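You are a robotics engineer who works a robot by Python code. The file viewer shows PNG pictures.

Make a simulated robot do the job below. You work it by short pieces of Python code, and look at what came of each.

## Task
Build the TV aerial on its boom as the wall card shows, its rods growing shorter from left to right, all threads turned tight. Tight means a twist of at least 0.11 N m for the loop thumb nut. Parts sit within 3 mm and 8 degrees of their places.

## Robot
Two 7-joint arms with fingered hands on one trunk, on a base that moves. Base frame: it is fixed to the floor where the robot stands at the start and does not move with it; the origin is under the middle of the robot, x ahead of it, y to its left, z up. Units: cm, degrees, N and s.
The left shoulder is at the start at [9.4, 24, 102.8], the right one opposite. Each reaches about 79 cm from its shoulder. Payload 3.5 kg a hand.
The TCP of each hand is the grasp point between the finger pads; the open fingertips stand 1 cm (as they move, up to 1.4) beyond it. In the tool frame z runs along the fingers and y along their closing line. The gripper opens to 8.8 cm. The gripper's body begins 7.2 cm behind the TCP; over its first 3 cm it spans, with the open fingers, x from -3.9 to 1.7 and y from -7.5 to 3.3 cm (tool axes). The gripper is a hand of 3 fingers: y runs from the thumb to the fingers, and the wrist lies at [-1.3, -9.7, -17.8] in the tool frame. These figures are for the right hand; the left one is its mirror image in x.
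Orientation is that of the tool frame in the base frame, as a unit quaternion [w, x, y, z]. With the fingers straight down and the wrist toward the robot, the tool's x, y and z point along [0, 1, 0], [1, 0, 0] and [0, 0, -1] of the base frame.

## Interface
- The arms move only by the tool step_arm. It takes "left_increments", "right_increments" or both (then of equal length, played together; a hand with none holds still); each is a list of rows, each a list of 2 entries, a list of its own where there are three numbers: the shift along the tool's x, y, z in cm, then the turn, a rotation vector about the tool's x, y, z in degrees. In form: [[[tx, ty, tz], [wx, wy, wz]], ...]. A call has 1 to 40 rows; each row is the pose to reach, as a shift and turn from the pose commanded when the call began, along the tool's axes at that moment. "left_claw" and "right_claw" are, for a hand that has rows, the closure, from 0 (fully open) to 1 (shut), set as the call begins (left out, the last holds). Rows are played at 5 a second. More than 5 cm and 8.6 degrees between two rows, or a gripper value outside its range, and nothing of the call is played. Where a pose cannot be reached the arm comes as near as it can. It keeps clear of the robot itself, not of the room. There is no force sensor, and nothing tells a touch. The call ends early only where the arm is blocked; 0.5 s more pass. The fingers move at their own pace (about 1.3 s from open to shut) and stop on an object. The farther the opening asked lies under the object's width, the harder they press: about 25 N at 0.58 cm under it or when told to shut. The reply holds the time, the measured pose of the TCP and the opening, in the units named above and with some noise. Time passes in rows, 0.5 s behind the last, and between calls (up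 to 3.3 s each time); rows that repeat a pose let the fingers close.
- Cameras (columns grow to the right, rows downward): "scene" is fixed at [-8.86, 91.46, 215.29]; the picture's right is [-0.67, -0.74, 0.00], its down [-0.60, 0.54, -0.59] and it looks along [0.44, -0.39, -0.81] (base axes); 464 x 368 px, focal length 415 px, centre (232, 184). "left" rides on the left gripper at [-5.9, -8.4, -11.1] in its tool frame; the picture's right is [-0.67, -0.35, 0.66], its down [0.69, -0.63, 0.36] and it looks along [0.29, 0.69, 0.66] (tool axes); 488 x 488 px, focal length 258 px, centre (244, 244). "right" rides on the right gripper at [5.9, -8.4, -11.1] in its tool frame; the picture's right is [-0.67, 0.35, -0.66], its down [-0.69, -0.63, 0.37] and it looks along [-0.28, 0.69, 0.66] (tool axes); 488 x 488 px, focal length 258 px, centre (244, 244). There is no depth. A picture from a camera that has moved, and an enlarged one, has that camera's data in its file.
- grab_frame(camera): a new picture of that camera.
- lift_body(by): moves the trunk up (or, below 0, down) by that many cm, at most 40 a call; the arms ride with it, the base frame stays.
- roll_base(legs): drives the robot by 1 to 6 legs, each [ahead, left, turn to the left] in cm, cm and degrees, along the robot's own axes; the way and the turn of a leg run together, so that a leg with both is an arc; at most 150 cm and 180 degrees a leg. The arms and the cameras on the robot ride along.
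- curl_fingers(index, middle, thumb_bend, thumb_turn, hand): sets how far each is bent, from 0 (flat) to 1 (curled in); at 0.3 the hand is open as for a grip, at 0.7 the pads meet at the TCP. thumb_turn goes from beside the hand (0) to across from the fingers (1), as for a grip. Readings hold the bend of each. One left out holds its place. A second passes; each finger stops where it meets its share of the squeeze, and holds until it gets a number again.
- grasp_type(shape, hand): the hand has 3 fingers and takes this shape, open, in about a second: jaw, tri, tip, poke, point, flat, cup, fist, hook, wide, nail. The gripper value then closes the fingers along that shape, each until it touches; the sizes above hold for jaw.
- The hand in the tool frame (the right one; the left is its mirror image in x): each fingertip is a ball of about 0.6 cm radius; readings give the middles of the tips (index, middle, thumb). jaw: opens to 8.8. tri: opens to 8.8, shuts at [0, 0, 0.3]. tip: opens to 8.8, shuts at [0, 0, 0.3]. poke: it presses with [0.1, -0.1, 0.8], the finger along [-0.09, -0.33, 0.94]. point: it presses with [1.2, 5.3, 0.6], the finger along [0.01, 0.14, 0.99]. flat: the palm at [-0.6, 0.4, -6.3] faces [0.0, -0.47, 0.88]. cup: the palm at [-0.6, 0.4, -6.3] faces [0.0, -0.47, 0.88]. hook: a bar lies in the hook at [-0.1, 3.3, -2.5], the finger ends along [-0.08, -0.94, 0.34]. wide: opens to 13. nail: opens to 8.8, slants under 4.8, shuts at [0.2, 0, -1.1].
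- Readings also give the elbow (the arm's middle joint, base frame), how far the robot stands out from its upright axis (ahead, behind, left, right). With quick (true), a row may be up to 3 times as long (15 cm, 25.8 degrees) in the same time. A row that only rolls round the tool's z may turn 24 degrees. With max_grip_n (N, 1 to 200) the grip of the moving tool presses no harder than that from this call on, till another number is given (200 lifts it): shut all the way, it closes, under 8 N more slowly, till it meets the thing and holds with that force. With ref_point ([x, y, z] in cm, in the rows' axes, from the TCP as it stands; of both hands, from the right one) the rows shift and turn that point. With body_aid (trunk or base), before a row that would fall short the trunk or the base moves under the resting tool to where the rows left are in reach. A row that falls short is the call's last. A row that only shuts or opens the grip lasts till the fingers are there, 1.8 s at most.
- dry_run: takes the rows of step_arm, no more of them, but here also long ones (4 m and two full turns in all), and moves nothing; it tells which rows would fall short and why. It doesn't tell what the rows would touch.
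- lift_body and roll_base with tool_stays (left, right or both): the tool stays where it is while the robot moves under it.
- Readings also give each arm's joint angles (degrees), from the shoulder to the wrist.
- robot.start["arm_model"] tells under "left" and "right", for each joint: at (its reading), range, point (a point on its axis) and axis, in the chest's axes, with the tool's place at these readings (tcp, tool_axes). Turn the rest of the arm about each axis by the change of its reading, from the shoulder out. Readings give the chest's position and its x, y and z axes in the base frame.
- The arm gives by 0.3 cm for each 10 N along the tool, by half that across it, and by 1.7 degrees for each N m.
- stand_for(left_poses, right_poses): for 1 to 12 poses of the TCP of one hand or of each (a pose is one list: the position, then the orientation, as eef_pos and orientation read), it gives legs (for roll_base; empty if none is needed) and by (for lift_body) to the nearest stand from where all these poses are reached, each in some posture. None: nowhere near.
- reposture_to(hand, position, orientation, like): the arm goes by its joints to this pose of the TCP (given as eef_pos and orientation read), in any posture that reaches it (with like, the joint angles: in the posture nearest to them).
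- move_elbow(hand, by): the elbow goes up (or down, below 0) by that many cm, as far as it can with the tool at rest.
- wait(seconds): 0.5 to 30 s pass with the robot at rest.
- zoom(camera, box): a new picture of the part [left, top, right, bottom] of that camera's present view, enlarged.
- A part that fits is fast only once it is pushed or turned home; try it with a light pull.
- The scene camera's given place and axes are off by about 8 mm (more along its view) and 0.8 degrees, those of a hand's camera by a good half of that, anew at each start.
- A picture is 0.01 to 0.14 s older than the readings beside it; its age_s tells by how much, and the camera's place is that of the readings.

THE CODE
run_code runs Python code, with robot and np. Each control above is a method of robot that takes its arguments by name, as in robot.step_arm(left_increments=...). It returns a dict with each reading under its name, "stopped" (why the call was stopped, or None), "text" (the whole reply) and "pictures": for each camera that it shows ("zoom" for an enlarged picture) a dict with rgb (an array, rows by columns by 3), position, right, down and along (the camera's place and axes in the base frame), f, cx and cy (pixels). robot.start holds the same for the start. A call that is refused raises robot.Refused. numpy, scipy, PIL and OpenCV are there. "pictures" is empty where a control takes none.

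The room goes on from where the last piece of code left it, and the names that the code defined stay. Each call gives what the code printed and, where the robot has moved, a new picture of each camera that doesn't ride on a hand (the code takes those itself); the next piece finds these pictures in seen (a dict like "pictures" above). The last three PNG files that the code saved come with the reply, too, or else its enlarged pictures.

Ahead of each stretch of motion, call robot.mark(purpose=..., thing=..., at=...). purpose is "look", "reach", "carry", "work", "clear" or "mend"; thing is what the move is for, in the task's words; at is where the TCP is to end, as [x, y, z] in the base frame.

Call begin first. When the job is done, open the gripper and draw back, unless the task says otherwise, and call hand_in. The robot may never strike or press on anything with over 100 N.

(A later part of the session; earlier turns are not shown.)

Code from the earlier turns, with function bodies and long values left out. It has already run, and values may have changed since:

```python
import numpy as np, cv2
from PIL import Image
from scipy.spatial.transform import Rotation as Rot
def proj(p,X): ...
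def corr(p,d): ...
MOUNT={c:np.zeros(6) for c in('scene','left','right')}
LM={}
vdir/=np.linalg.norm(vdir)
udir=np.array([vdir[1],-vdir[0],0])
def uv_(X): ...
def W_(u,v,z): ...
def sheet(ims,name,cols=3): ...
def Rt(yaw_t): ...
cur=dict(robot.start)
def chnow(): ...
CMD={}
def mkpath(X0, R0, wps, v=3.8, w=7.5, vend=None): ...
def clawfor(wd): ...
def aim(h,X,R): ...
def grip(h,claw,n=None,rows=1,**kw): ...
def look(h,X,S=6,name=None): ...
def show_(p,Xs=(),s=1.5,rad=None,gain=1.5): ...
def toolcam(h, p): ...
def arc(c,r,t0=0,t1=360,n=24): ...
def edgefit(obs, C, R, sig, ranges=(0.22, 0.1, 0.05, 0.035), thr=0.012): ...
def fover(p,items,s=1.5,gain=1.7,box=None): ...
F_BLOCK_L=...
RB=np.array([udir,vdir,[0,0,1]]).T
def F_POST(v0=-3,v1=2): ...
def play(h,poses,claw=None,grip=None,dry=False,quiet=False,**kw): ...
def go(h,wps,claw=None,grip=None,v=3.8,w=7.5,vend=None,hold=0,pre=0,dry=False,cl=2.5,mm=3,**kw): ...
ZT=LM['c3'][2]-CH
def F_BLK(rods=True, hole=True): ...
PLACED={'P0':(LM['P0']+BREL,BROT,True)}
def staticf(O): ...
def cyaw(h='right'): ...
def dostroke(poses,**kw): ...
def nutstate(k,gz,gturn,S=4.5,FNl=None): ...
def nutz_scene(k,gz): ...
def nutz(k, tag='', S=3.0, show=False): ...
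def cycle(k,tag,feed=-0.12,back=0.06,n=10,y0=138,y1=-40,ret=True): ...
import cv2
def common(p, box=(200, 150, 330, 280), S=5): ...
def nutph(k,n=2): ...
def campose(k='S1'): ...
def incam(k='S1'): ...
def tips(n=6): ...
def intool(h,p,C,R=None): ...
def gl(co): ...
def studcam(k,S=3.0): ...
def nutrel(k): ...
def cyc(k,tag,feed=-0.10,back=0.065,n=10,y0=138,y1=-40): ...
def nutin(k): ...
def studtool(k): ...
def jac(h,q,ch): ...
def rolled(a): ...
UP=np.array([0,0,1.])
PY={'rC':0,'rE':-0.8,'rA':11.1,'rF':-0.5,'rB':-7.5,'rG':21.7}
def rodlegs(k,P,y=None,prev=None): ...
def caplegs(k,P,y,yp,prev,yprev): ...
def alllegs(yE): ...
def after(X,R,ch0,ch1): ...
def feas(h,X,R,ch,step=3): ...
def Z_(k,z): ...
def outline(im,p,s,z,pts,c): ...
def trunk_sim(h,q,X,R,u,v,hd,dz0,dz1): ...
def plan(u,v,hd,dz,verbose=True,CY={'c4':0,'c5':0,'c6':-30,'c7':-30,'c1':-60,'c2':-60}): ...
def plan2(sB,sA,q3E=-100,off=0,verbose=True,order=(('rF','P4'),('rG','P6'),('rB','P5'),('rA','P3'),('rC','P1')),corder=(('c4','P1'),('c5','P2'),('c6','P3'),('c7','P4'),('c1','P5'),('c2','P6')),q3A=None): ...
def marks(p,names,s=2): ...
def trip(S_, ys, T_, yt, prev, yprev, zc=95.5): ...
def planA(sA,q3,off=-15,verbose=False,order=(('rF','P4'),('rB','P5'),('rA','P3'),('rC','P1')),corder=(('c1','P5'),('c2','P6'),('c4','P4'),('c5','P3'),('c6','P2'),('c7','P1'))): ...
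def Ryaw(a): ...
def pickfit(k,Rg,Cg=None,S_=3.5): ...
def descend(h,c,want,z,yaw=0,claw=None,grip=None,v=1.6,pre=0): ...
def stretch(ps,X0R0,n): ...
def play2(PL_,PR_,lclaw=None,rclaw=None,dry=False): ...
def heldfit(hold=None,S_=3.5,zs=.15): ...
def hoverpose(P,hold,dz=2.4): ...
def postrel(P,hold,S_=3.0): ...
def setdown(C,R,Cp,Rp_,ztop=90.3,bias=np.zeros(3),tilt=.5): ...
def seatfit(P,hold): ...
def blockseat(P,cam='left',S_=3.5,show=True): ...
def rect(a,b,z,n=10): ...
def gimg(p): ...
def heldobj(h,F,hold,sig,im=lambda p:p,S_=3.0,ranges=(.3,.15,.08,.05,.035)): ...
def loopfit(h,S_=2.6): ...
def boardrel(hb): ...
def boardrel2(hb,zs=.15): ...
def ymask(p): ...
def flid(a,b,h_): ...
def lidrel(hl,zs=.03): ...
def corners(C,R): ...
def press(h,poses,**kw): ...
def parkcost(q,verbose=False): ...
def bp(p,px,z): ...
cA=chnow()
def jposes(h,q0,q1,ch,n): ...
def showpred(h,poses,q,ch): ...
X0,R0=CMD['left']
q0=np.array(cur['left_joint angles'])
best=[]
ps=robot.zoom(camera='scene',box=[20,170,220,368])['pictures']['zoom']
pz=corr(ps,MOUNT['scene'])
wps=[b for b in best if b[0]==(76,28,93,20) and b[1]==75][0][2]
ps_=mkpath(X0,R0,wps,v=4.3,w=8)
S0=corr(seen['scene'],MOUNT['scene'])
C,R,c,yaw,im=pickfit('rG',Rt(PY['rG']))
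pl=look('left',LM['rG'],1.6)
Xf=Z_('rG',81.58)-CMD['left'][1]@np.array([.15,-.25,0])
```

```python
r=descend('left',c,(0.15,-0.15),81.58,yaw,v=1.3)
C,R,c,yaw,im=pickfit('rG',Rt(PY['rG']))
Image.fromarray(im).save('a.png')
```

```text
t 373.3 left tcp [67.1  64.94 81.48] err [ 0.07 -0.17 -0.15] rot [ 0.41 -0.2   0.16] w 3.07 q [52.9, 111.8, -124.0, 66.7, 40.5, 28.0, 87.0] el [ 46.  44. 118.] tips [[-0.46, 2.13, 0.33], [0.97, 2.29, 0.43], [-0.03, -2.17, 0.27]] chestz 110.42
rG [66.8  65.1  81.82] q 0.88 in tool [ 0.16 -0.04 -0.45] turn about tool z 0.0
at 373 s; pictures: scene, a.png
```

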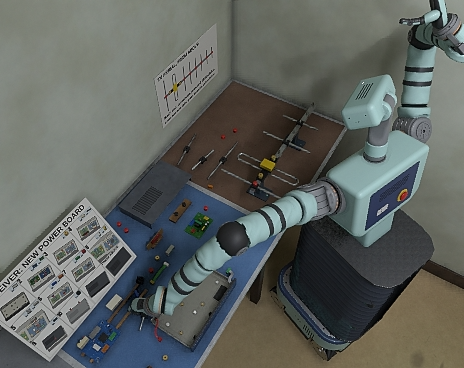

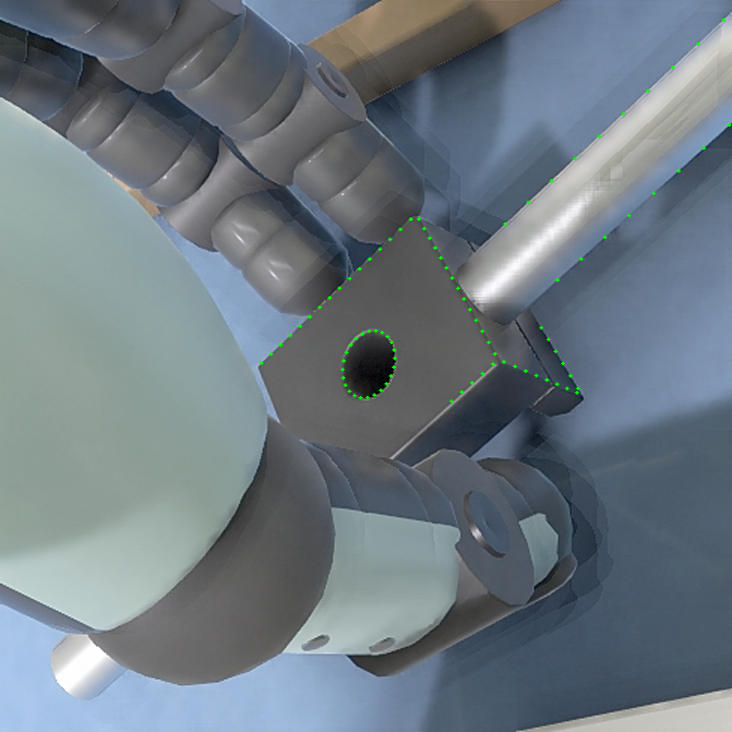

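```python
X0,R0=CMD['left']
r=play('left',[(X0+UP*.2,R0)])
r=grip('left',1.0,15)
HOLD,p,C,R=heldfit((np.array([.15,-.05,-.28]),np.eye(3)))
Image.fromarray(fover(p,[(F_BLOCK_L,C,R)])).save('a.png')
cA=chnow(); X0,R0=CMD['left']; q0=np.array(cur['left_joint angles'])
Xh,Rh=hoverpose('P6',HOLD)
back=[(Z_('rG',90)+udir*.3,Rt(21.7),2.5)]+[(X,R,b) for X,R,b in wps[2:-2][::-1]]+[(W_(72,-2,97),Rt(-40),8),(W_(61,-37,96.5),Rt(-87),5),(Xh,Rh,0)]
ps_=mkpath(X0,R0,back,v=4.0,w=8); showpred('left',ps_,q0,cA); print(play('left',ps_[:40],dry=True))
```

```text
t 373.8 left tcp [67.03 64.98 81.55] err [-0.   -0.13 -0.28] rot [ 0.46 -0.09  0.16] w 3.07 q [53.0, 112.0, -123.8, 66.7, 39.6, 27.9, 87.7] el [ 46.  44. 118.] tips [[-0.46, 2.13, 0.33], [0.97, 2.29, 0.43], [-0.03, -2.17, 0.27]] chestz 110.42
t 374.9 left tcp [67.03 64.98 81.56] err [-0.   -0.13 -0.27] rot [ 0.41 -0.2   0.16] w 1.61 q [53.0, 112.0, -123.8, 66.7, 39.6, 27.9, 87.7] el [ 46.  44. 118.] tips [[-0.47, 1.49, 0.31], [0.99, 1.34, 0.36], [-0.03, -1.53, 0.25]] chestz 110.42
held [ 0.13 -0.06 -0.35] turn [-0.2  0.4 -3.5] q 0.86
   [67. 65. 84.] z [-0.  0. -1.] yaw 22 [53, 115, -120, 68, 30, 27, 96] m27 cl18 e0.0 dq10
   [67. 65. 88.] z [ 0. -0. -1.] yaw 22 [50, 121, -112, 70, 14, 28, 108] m26 cl18 e0.0 dq15
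   [69. 63. 90.] z [ 0.06 -0.   -1.  ] yaw 21 [49, 124, -106, 74, 11, 25, 112] m23 cl18 e0.0 dq6
   [72. 61. 91.] z [ 0.15 -0.01 -0.99] yaw 21 [55, 124, -106, 77, 16, 18, 110] m23 cl18 e0.0 dq7
   [75. 59. 91.] z [ 0.23 -0.01 -0.97] yaw 21 [62, 124, -107, 81, 21, 11, 108] m23 cl18 e0.0 dq7
   [78. 56. 92.] z [ 0.29 -0.02 -0.96] yaw 22 [70, 124, -108, 85, 25, 3, 107] m23 cl18 e0.0 dq8
   [80. 53. 92.] z [ 0.35 -0.02 -0.94] yaw 24 [78, 123, -111, 89, 26, -6, 110] m24 cl18 e0.0 dq9
   [82. 49. 93.] z [ 0.37 -0.03 -0.93] yaw 26 [79, 122, -107, 95, 30, -16, 113] m25 cl18 e0.0 dq9
   [83. 45. 93.] z [ 0.36 -0.04 -0.93] yaw 28 [78, 121, -102, 100, 37, -25, 113] m26 cl18 e0.0 dq10
   [83. 41. 93.] z [ 0.32 -0.04 -0.95] yaw 28 [78, 120, -98, 105, 46, -35, 111] m27 cl18 e0.0 dq10
   [82. 37. 93.] z [ 0.26 -0.04 -0.97] yaw 27 [79, 119, -94, 111, 56, -44, 108] m28 cl18 e0.0 dq9
   [80. 34. 93.] z [ 0.18 -0.04 -0.98] yaw 26 [80, 118, -91, 115, 64, -54, 106] m29 cl18 e0.0 dq9
   [78. 31. 93.] z [ 0.08 -0.02 -1.  ] yaw 22 [82, 117, -89, 120, 73, -62, 104] m24 cl18 e0.0 dq9
   [76. 27. 93.] z [ 0.01 -0.   -1.  ] yaw 18 [83, 116, -87, 124, 78, -68, 102] m20 cl18 e0.0 dq6
   [75. 23. 94.] z [ 0.  0. -1.] yaw 10 [85, 113, -85, 127, 80, -69, 99] m17 cl18 e0.0 dq3
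   [75. 19. 94.] z [ 0.  0. -1.] yaw 3 [86, 110, -83, 129, 80, -70, 96] m15 cl18 e0.0 dq3
   [74. 15. 95.] z [ 0.  0. -1.] yaw -5 [88, 107, -82, 130, 82, -70, 93] m14 cl18 e0.0 dq4
   [74. 12. 95.] z [ 0.  0. -1.] yaw -13 [89, 102, -81, 131, 83, -70, 89] m13 cl18 e0.0 dq4
   [73.  8. 96.] z [ 0.  0. -1.] yaw -21 [91, 97, -80, 130, 84, -69, 85] m14 cl18 e0.0 dq5
   [73.  4. 96.] z [ 0.  0. -1.] yaw -28 [93, 92, -79, 129, 86, -69, 81] m15 cl18 e0.0 dq5
   [72. -0. 97.] z [ 0.  0. -1.] yaw -35 [94, 86, -78, 126, 88, -69, 77] m18 cl18 e0.0 dq6
   [71. -4. 97.] z [ 0.  0. -1.] yaw -42 [95, 80, -77, 124, 89, -68, 74] m20 cl18 e0.0 dq6
   [70. -8. 97.] z [ 0.  0. -1.] yaw -48 [97, 73, -77, 121, 89, -68, 71] m23 cl18 e0.0 dq6
   [ 69. -12.  97.] z [ 0.  0. -1.] yaw -53 [98, 67, -77, 118, 90, -68, 69] m26 cl17 e0.0 dq7
   [ 68. -15.  97.] z [ 0.  0. -1.] yaw -58 [99, 60, -77, 114, 91, -68, 66] m30 cl17 e0.0 dq7
   [ 67. -19.  97.] z [ 0.  0. -1.] yaw -63 [100, 54, -77, 109, 92, -67, 62] m35 cl17 e0.0 dq7
   [ 65. -23.  97.] z [ 0.  0. -1.] yaw -68 [101, 47, -76, 103, 93, -66, 57] m41 cl16 e0.0 dq7
   [ 64. -27.  97.] z [ 0.  0. -1.] yaw -73 [102, 40, -75, 97, 95, -65, 51] m47 cl16 e0.0 dq7
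   [ 63. -30.  97.] z [ 0.  0. -1.] yaw -78 [102, 33, -75, 89, 98, -65, 43] m55 cl15 e0.0 dq8
   [ 62. -34.  96.] z [-0.  0. -1.] yaw -83 [103, 25, -73, 79, 101, -65, 35] m48 cl15 e0.0 dq9
   [ 61. -38.  96.] z [-0.  0. -1.] yaw -87 [103, 17, -72, 68, 104, -65, 26] m40 cl14 e0.0 dq11
   [ 60. -42.  95.] z [-0.  0. -1.] yaw -91 [104, 8, -70, 55, 106, -65, 16] m31 cl14 e0.0 dq13
   [ 59. -44.  94.] z [-0.  0. -1.] yaw -93 [104, 0, -68, 43, 108, -65, 8] m23 cl13 e0.0 dq12
   [ 59. -45.  93.] z [-0.  0. -1.] yaw -94 [105, -5, -66, 34, 110, -65, 2] m18 cl13 e0.0 dq9
every row is in reach
left fingertips at the last pose, as now bent (base frame): [[69.5, -27.6, 93.2], [70.9, -27.1, 93.1], [69.3, -24.5, 93.2]]
at 375 s; pictures: scene, a.png
```

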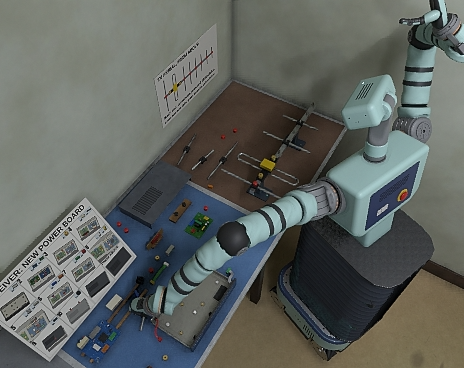

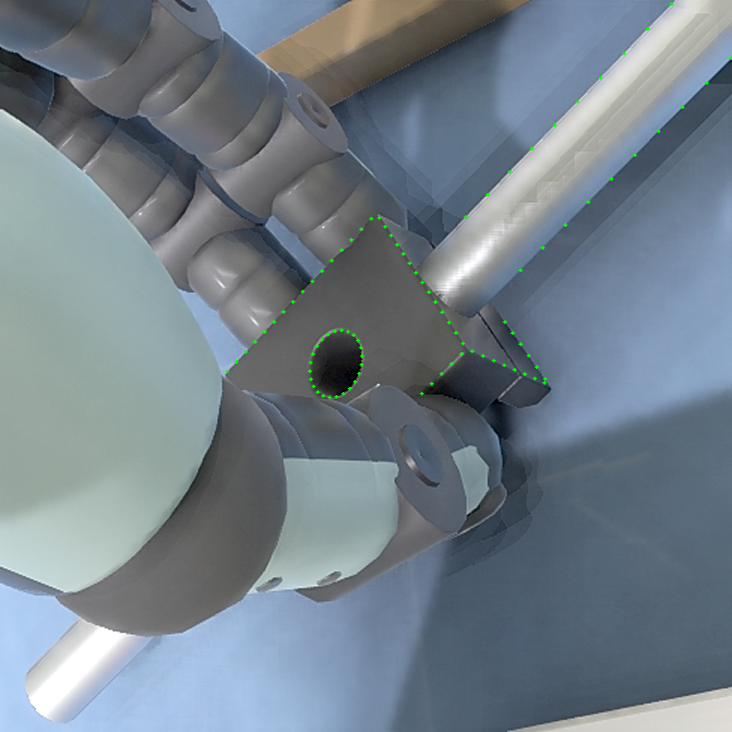

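```python
robot.mark(purpose='carry',thing='shortest rod',at=[float(v) for v in Z_('P6',90.1)])
r=go('left',back,v=4.0,w=8)
HOLD,C,R,Cp,Rp_,im=postrel('P6',HOLD)
pl=look('left',LM['P6'],1.3)
sheet([im,show_(pl,s=1.5)],'a.png',2)
```

```text
t 382.9 left tcp [ 58.85 -45.26  93.5 ] err [ 0.2  -0.05  0.17] rot [-0.47 -0.23 -0.06] w 1.6 q [106.3, -3.0, -69.1, 36.4, 112.2, -63.6, 3.1] el [ 54.  -8. 112.] tips [[-0.54, 1.43, 0.31], [0.91, 1.37, 0.31], [-0.06, -1.62, 0.17]] chestz 110.42
held [ 0.13 -0.06 -0.35] turn [ 0.8 -0.1 -2.9] q 0.84
P6 post [ 58.84 -44.89  91.23] q 0.63 hole bottom - tip [ 0.37 -0.34  1.42] top z 93.65 turn (u,v,z) [ 0.46  0.55 -0.6 ]
at 383 s; pictures: scene, a.png
```

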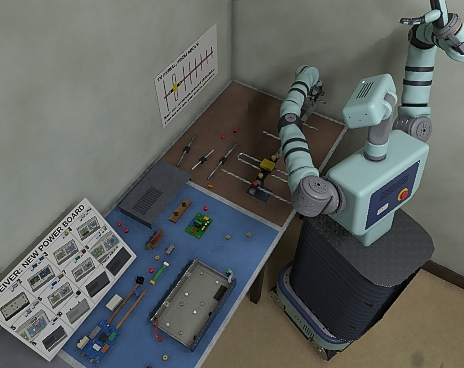

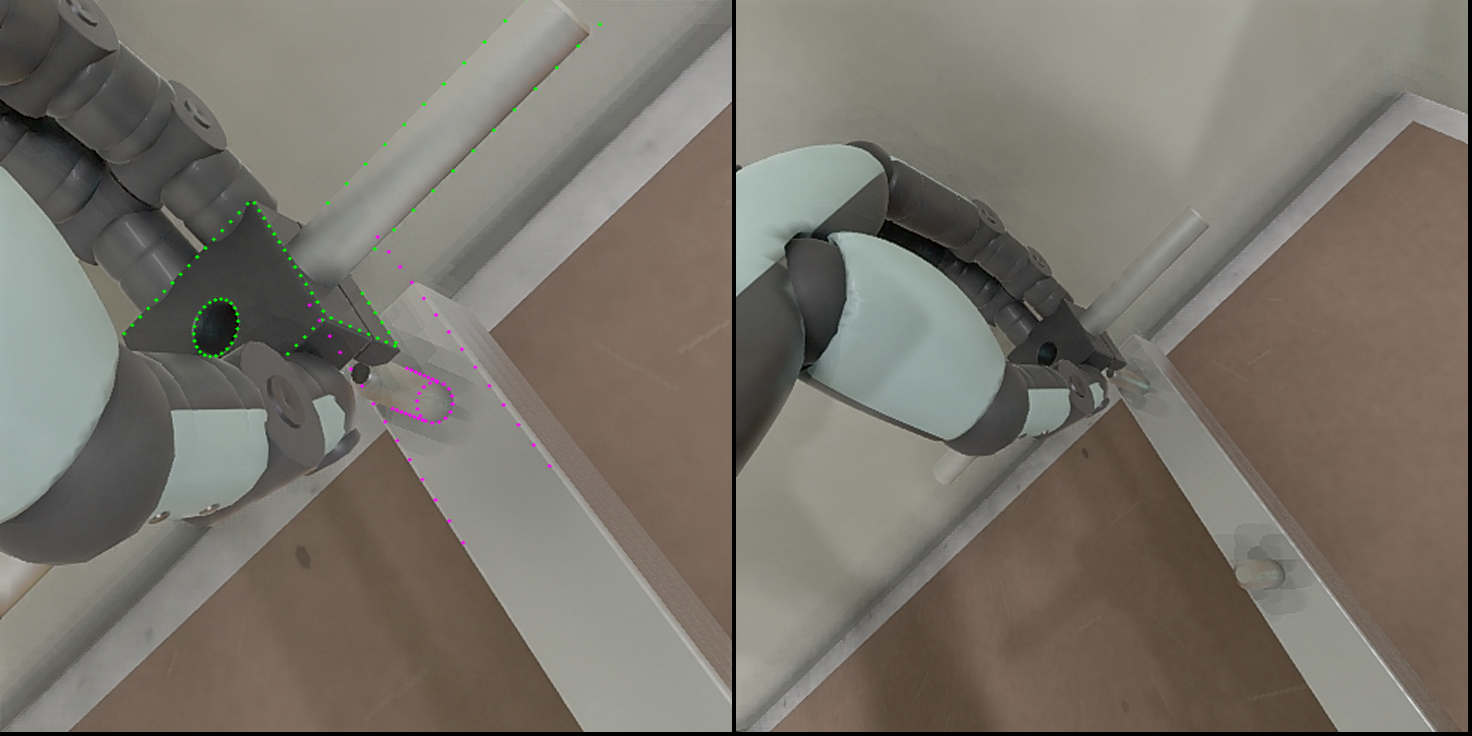

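```python
p6=look('left',LM['P6']-UP*.8,6); p5=look('left',LM['P5']-UP*.8,4)
print(uv_(RB[:,0]),uv_(RB[:,1]))
F6=F_POST(-1.2,2.5); F5=F_POST(-2,2)
C6,R6,x,q_=edgefit([(p6,F6)],Cp,RB,[.2,.2,.003,.01,.01,.3],ranges=(.2,.1,.05,.035)); print(uv_(C6),q_)
C5,R5,x,q_=edgefit([(p5,F5)],LM['P5']+Cp-LM['P6'],RB,[.25,.25,.003,.01,.01,.3],ranges=(.35,.2,.1,.05,.035)); print(uv_(C5),q_)
print(uv_(p6['position']),uv_(p5['position']))
sheet([fover(p6,[(F6,C6,R6)]),fover(p5,[(F5,C5,R5)])],'a.png',2)
```

```text
[ 1. -0.  0.] [0. 1. 0.]
[ 58.84 -44.88  91.23] 0.6833333333333333
[ 58.87 -38.75  91.23] 0.7333333333333333
[ 53.98 -36.51 104.49] [ 53.98 -36.51 104.49]
at 383 s; pictures: a.png
```

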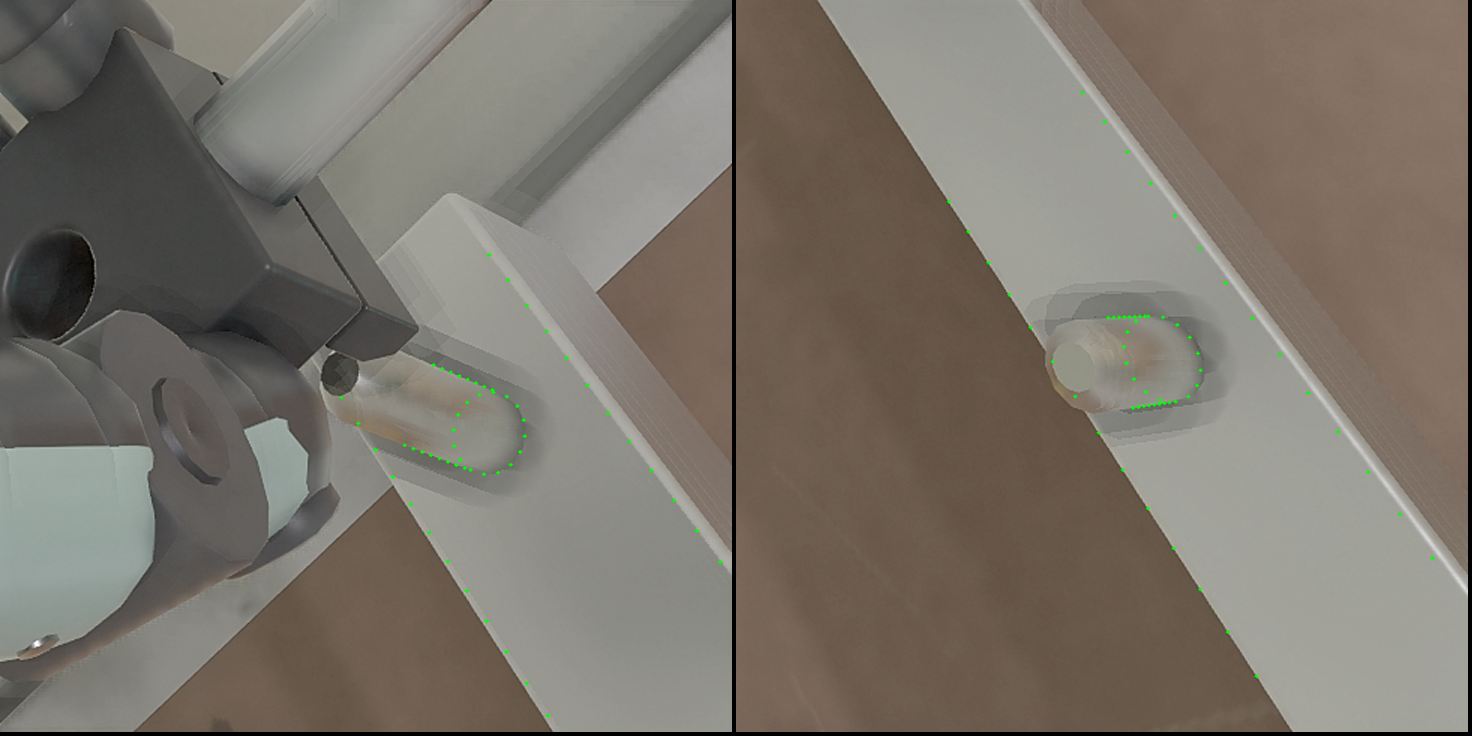

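```python
t6=bp(p6,(341/1.5,373/1.5),91.23); t5=bp(p5,((1074-736)/1.5,365/1.5),91.23); print(uv_(t6),uv_(t5))
assert np.linalg.norm((t6-C6)[:2])<0.12
LM['P6']=np.r_[C6[:2],91.23]
r=setdown(C,R,(C6+t6)/2,Rp_,ztop=90.35)
print(cur['chest axes'][2])
HOLD2,C,R,im=seatfit('P6',HOLD)
Image.fromarray(im).save('a.png')
```

```text
[ 58.81 -44.84  91.23] [ 58.81 -38.73  91.23]
t 384.4 left tcp [ 58.57 -45.    90.2 ] err [ 0.31 -0.16  0.16] rot [-0.11 -0.74 -0.04] w 1.6 q [107.3, -1.4, -82.1, 40.1, 119.3, -54.5, 2.4] el [ 55.  -7. 111.] tips [[-0.54, 1.43, 0.31], [0.91, 1.37, 0.31], [-0.06, -1.62, 0.17]] chestz 110.27
[0.1965, -0.0171, 0.9804]
held [ 0.13 -0.07 -0.35] turn [-0.5  0.6 -3.1] q 0.84
block [ 58.78 -44.97  90.47] turn [-0.8  -0.05  0.02]
at 384 s; pictures: scene, a.png
```

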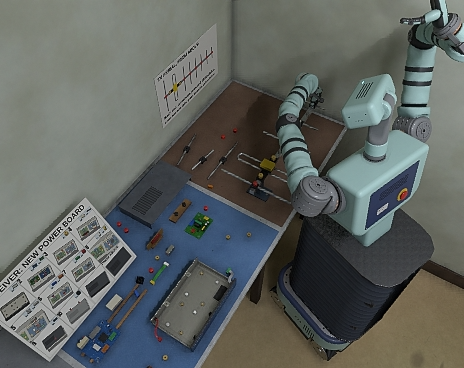

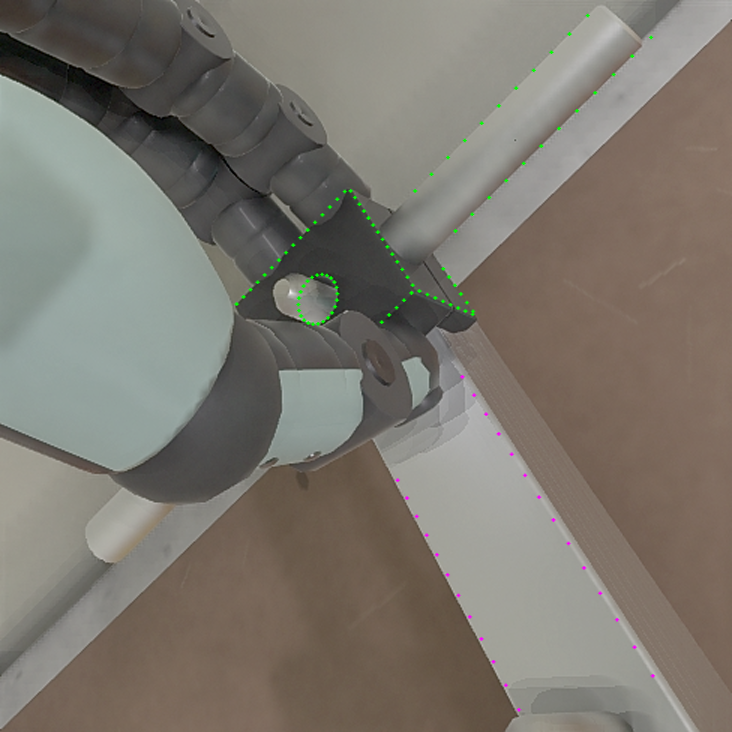

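```python
robot.mark(purpose='clear',thing='shortest rod',at=[float(v) for v in Z_('P6',95)])
r=grip('left',clawfor(3.1))
def blockseat2(P,cam='left',S_=3.5):
    # block pose with free height, relative to the post tip seen in the same picture
    p=look(cam,LM[P]-UP*.8,S_); F=F_BLK(hole=False)
    C,R,x,q_=edgefit([(p,F)],Z_(P,90.26),RB,[.2,.2,.01,.5,.5,2],ranges=(.3,.15,.08,.05,.035))
    Ft=[arc((0,0,0),.14,n=12)]; out=[]
    for dz in np.arange(.6,1.15,.1):
        T,_,x2,q2=edgefit([(p,Ft)],C+UP*dz,RB,[.03,.03,.08,.01,.01,.01],ranges=(.05,.035)); out.append((q2,T))
    q2,T=max(out,key=lambda a:a[0]-np.linalg.norm((a[1]-C)[:2]))
    print(P,'block',uv_(C),'turn',x[3:].round(1),'q %.2f'%q_,'tip over block',uv_(T-C),'q %.2f'%q2); return C,R,fover(p,[(F,C,R),(Ft,T,RB)])
C,R,im=blockseat2('P6'); PLACED['P6']=(C,R,False)
Image.fromarray(im).save('a.png')
```

```text
t 385.9 left tcp [ 58.52 -45.    90.23] err [ 0.27 -0.15  0.19] rot [-0.11 -0.74  0.09] w 2.96 q [107.2, -1.5, -82.0, 40.1, 119.3, -54.5, 2.4] el [ 54.  -7. 111.] tips [[-0.49, 2.14, 0.32], [0.84, 2.12, 0.31], [0.01, -2.26, 0.25]] chestz 110.28
P6 block [ 58.76 -44.91  90.26] turn [ 0.1  0.  -0.3] q 0.82 tip over block [0.04 0.01 1.  ] q 1.00
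at 386 s; pictures: scene, a.png
```

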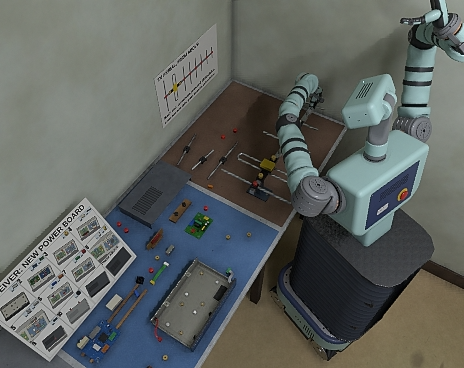

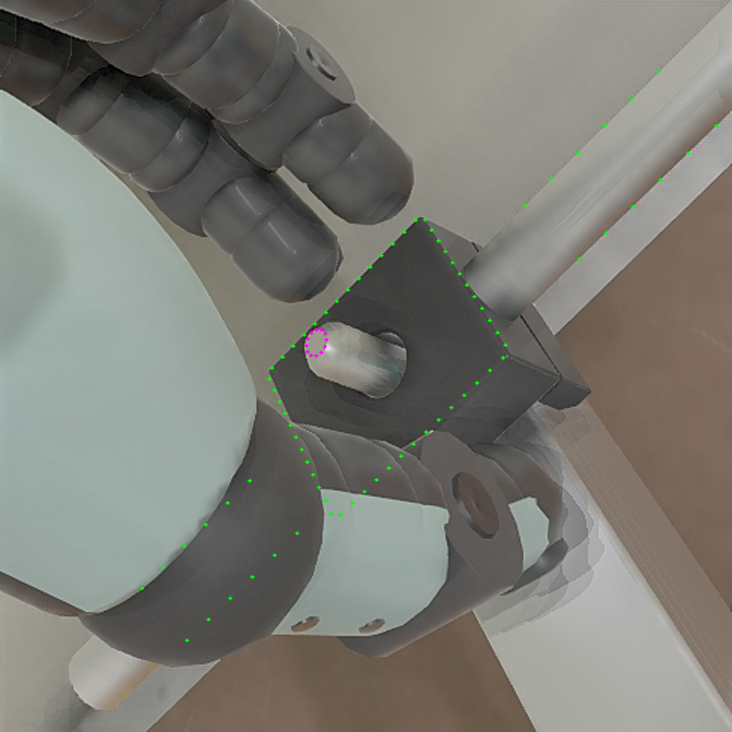

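```python
pl=robot.grab_frame(camera='left')['pictures']['left']; t_=toolcam('left',corr(pl,MOUNT['left']))
im=show_(pl,s=2.0,gain=1.6)
for x0,col in((0,(255,0,255)),(2,(0,255,255))):
  for z in range(-11,1,1):
    for y in range(-8,-1,1):
        P=np.array([[x0,y,z]],float); q=proj(t_,P)[0]*2
        if (P[0]-t_['position'])@t_['along']>0.5 and 0<q[0]<976 and 0<q[1]<976:
            cv2.circle(im,(int(q[0]),int(q[1])),3,col,-1)
            if x0==0: cv2.putText(im,f'{y},{z}',(int(q[0])+3,int(q[1])-3),0,.38,col,1)
Image.fromarray(im).save('a.png')
```

```text
at 386 s; pictures: a.png
```

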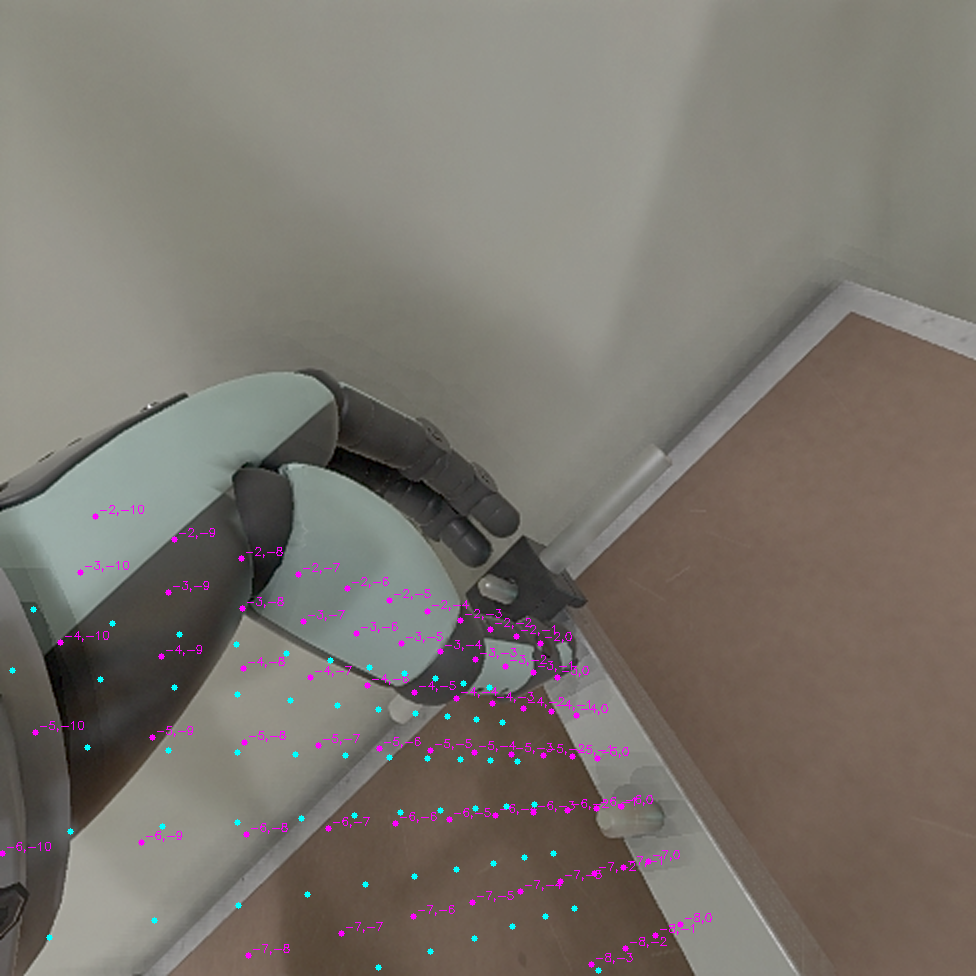

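```python
X0,R0=CMD['left']
Xh,Rh=aim('left',Z_('rB',85.2)-Rt(PY['rB'])@np.array([.15,0,0]),Rt(PY['rB']))
wps=[(X0+UP*6.5,R0,3),(W_(72,-22,97),Rt(-50),8),(Xh+UP*7,Rh,4),(Xh,Rh,0)]
print(go('left',wps,dry=True,v=4.3,w=8))
robot.mark(purpose='reach',thing='second shortest rod',at=[float(v) for v in Z_('rB',81.6)])
r=go('left',wps,v=4.3,w=8,claw=clawfor(3.4))
C,R,c,yaw,im=pickfit('rB',Rt(PY['rB']))
pl=look('left',LM['rB'],1.0)
sheet([im,show_(pl,s=1.5)],'a.png',2)
```

```text
(17, 'pred q [109, 62, -120, 91, 75, -48, 99] m23 cl13.5 dq14 el[ 63.  23. 119.]', 'every row is in reach')
t 390.5 left tcp [87.13  0.43 84.96] err [ 0.16 -0.36 -0.29] rot [ 0.26 -0.39 -0.29] w 3.38 q [107.3, 63.0, -116.9, 91.3, 74.9, -49.8, 99.1] el [ 63.  23. 118.] tips [[-0.51, 2.23, 0.25], [0.88, 2.31, 0.39], [-0.06, -2.41, 0.32]] chestz 110.26
rB [87.24  0.76 81.83] q 0.80 in tool [ 0.14 -0.07  3.11] turn about tool z 0.2
at 390 s; pictures: scene, a.png
```

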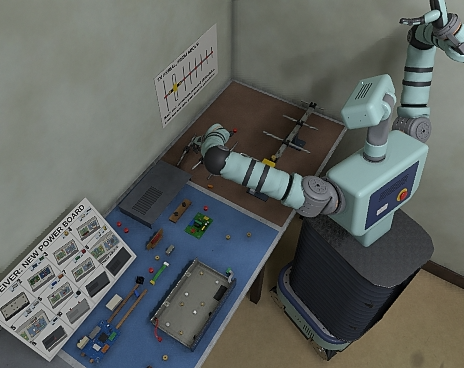

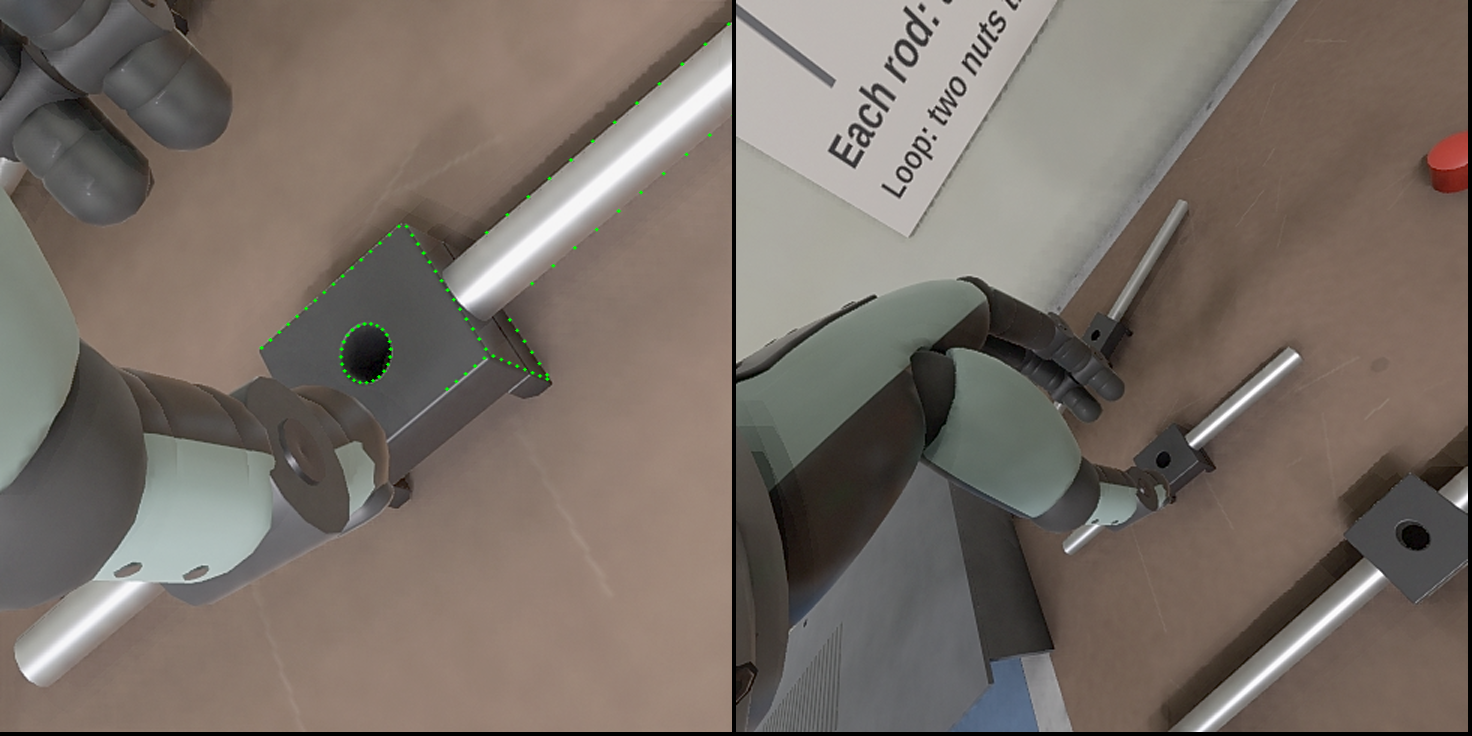

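```python
def descend2(h,c,want,yaw=0,claw=None,grip=None,v=1.4):
    X0,R0=CMD[h]; R1=R0@Rot.from_euler('z',yaw,degrees=True).as_matrix(); d=R0@c-R1@np.array(want)
    return go(h,[(X0+d*[1,1,.4],R1,0.6),(X0+d,R1,0)],v=v,claw=claw,grip=grip)
r=descend2('left',c,(0.15,-0.05,-0.24),yaw,grip=15)
C,R,c,yaw,im=pickfit('rB',Rt(PY['rB']))
Image.fromarray(im).save('a.png')
```

```text
t 391.7 left tcp [87.13  0.48 81.74] err [ 0.17 -0.32 -0.16] rot [ 0.42 -0.38 -0.  ] w 3.38 q [103.7, 60.5, -117.8, 89.3, 69.7, -46.8, 102.1] el [ 64.  22. 117.] tips [[-0.51, 2.23, 0.25], [0.88, 2.31, 0.39], [-0.06, -2.41, 0.32]] chestz 110.31
rB [86.99  0.64 81.82] q 0.84 in tool [ 0.03 -0.07 -0.32] turn about tool z -0.5
at 392 s; pictures: scene, a.png
```

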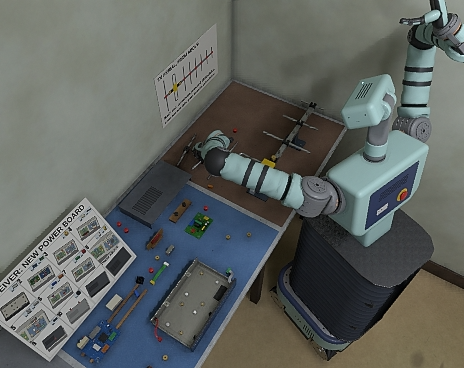

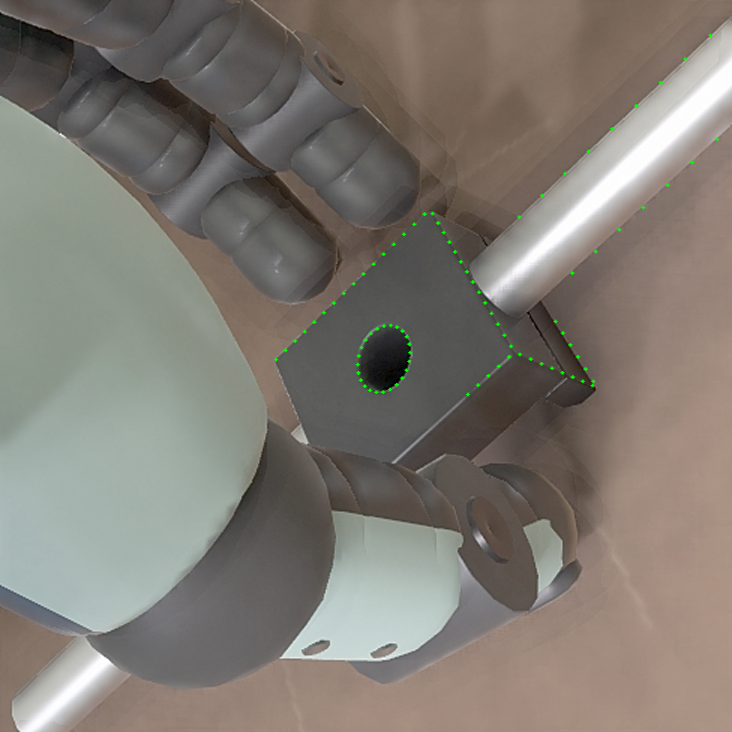

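```python
r=grip('left',1.0,15)
HOLD,p,C,R=heldfit((np.array([.05,-.07,-.3]),np.eye(3))); im0=fover(p,[(F_BLOCK_L,C,R)])
assert 1.2<cur['left_gripper_width']<2.2 and np.degrees(Rot.from_matrix(HOLD[1]).magnitude())<7
X0,R0=CMD['left']; Xh,Rh=hoverpose('P5',HOLD)
wps=[(X0+UP*11,R0,6),(W_(72,-22,97.5),Rt(-55),8),(Xh+UP*3.5,Rh,2.5),(Xh,Rh,0)]
print(go('left',wps,dry=True,v=4.0,w=8))
robot.mark(purpose='carry',thing='second shortest rod',at=[float(v) for v in Z_('P5',90.1)])
r=go('left',wps,v=4.0,w=8)
HOLD,C,R,Cp,Rp_,im=postrel('P5',HOLD)
sheet([im0,im],'a.png',2)
```

```text
t 393.1 left tcp [87.15  0.49 81.75] err [ 0.18 -0.31 -0.15] rot [ 0.42 -0.38 -0.  ] w 1.84 q [103.7, 60.5, -117.8, 89.3, 69.7, -46.8, 102.1] el [ 64.  22. 117.] tips [[-0.52, 1.55, 0.3], [0.99, 1.62, 0.27], [-0.03, -1.35, 0.15]] chestz 110.31
held [ 0.09  0.03 -0.26] turn [ 1.2  0.8 -1.6] q 0.81
(17, 'pred q [111, 17, -88, 70, 113, -47, 18] m29 cl15.1 dq9 el[ 60.  -0. 116.]', 'every row is in reach')
t 397.2 left tcp [ 59.02 -39.07  93.72] err [ 0.32 -0.43  0.3 ] rot [-0.24 -0.05 -0.05] w 1.75 q [109.8, 17.4, -86.1, 69.8, 112.0, -48.9, 18.1] el [ 60.  -0. 115.] tips [[-0.52, 1.55, 0.3], [0.94, 1.51, 0.33], [-0.03, -1.35, 0.15]] chestz 110.53
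held [ 0.1  -0.03 -0.26] turn [ 2.1  1.  -1.6] q 0.77
P5 post [ 58.78 -38.69  91.23] q 0.57 hole bottom - tip [ 0.38 -0.21  1.5 ] top z 93.73 turn (u,v,z) [ 0.47 -0.28  0.08]
at 397 s; pictures: scene, a.png
```

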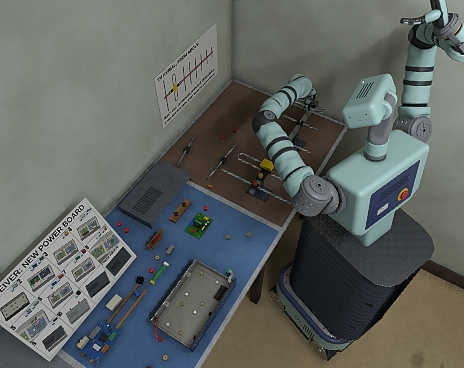

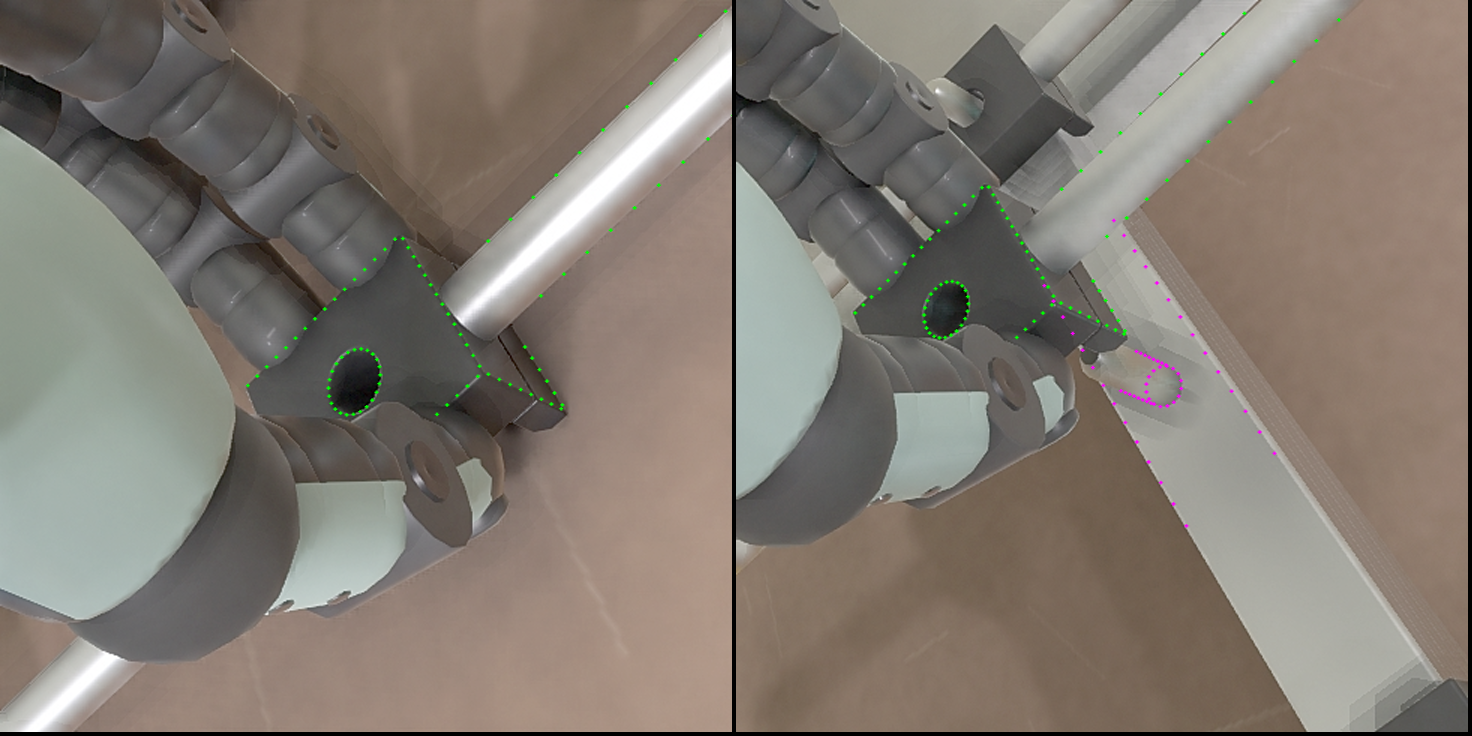

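```python
r=setdown(C,R,Cp,Rp_,ztop=90.33)
print(cur['chest axes'][2])
HOLD2,C,R,im=seatfit('P5',HOLD)
Image.fromarray(im).save('a.png')
```

```text
t 398.7 left tcp [ 58.73 -38.86  90.4 ] err [ 0.41 -0.43  0.38] rot [-0.17 -0.4  -0.25] w 1.75 q [107.8, 16.6, -89.3, 70.7, 108.9, -43.9, 18.3] el [ 60.  -0. 114.] tips [[-0.52, 1.55, 0.3], [0.94, 1.51, 0.33], [-0.03, -1.35, 0.15]] chestz 110.35
[0.1949, -0.0167, 0.9807]
held [ 0.11 -0.01 -0.24] turn [ 0.8  1.4 -0.7] q 0.85
block [ 58.87 -38.74  90.37] turn [-0.99 -0.29 -1.  ]
at 399 s; pictures: scene, a.png
```

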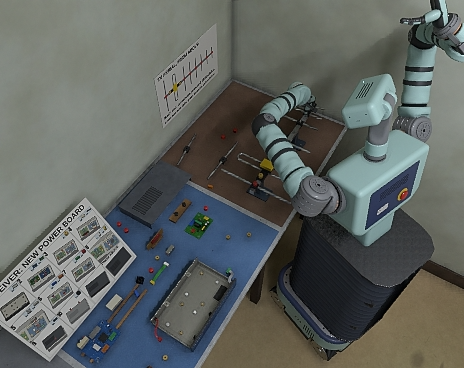

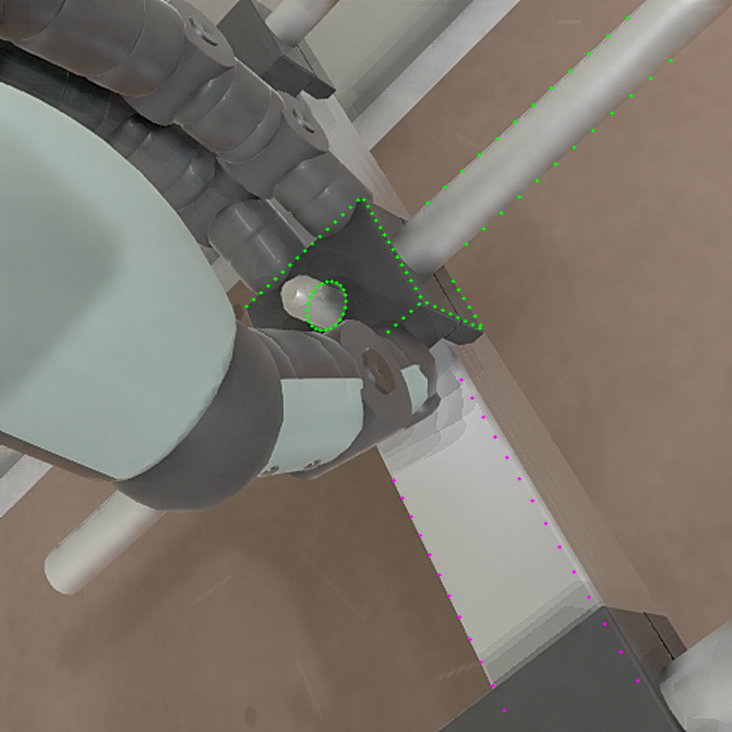

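```python
robot.mark(purpose='clear',thing='second shortest rod',at=[float(v) for v in Z_('P5',95)])
r=grip('left',clawfor(3.2))
C,R,im0=blockseat2('P5'); PLACED['P5']=(C,R,False)
X0,R0=CMD['left']
Xh,Rh=aim('left',Z_('rA',85.4)-Rt(PY['rA'])@np.array([.15,0,0])+vdir*.2,Rt(PY['rA']))
wps=[(X0+UP*6.5,R0,3),(W_(76,-20,97),Rt(-42),8),(Xh+UP*7,Rh,4),(Xh,Rh,0)]
print(go('left',wps,dry=True,v=4.3,w=8))
Image.fromarray(im0).save('a.png')
```

```text
t 400.7 left tcp [ 58.56 -38.54  90.22] err [ 0.25 -0.12  0.2 ] rot [-0.17 -0.4  -0.25] w 3.15 q [107.8, 16.9, -89.5, 71.3, 108.6, -43.8, 18.6] el [ 60.  -0. 114.] tips [[-0.47, 2.11, 0.35], [0.9, 2.21, 0.31], [0.13, -2.28, 0.21]] chestz 110.35
P5 block [ 58.82 -38.73  90.26] turn [-0.1  0.3  0.7] q 0.68 tip over block [0.02 0.   0.98] q 0.92
(17, 'pred q [104, 45, -120, 55, 100, -53, 91] m27 cl13.0 dq10 el[ 65.  14. 115.]', 'every row is in reach')
at 401 s; pictures: scene, a.png
```

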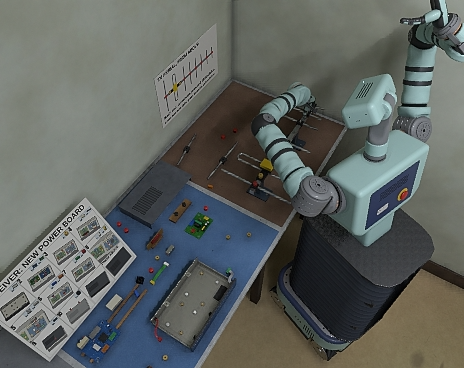

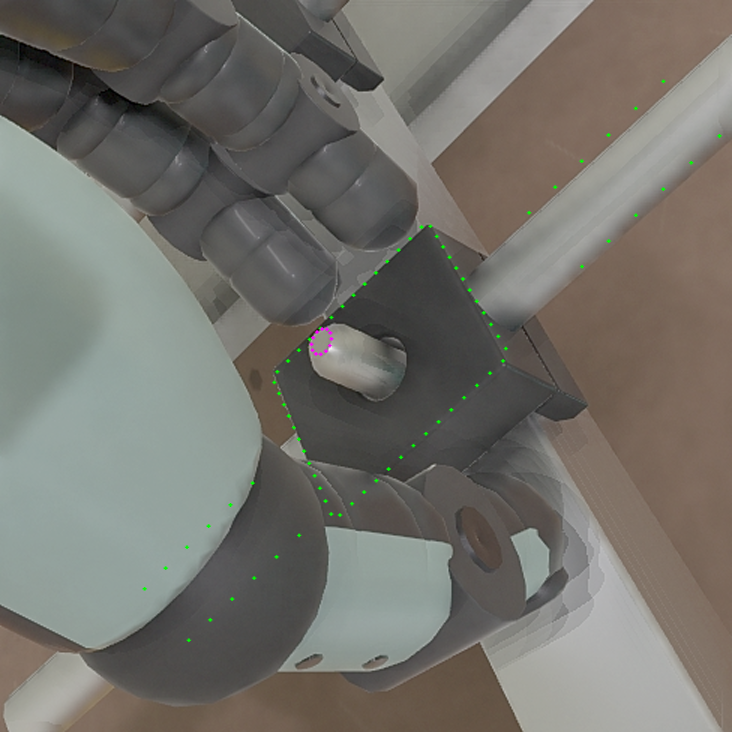

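```python
robot.mark(purpose='reach',thing='rod for the fourth post',at=[float(v) for v in Z_('rA',81.6)])
r=go('left',wps,v=4.3,w=8,claw=clawfor(3.4))
C,R,c,yaw,im=pickfit('rA',Rt(PY['rA']))
pl=look('left',LM['rA'],1.0)
sheet([im,show_(pl,s=1.5)],'a.png',2)
```

```text
t 405.2 left tcp [96.4  -0.58 85.18] err [ 0.23 -0.2  -0.27] rot [ 0.54 -0.14 -0.02] w 3.37 q [103.9, 44.7, -119.1, 54.9, 99.4, -54.1, 91.2] el [ 65.  14. 115.] tips [[-0.42, 2.27, 0.37], [0.91, 2.31, 0.34], [-0.04, -2.39, 0.21]] chestz 110.39
rA [96.33 -0.63 81.82] q 0.84 in tool [-0.2   0.05  3.38] turn about tool z -0.1
at 405 s; pictures: scene, a.png
```

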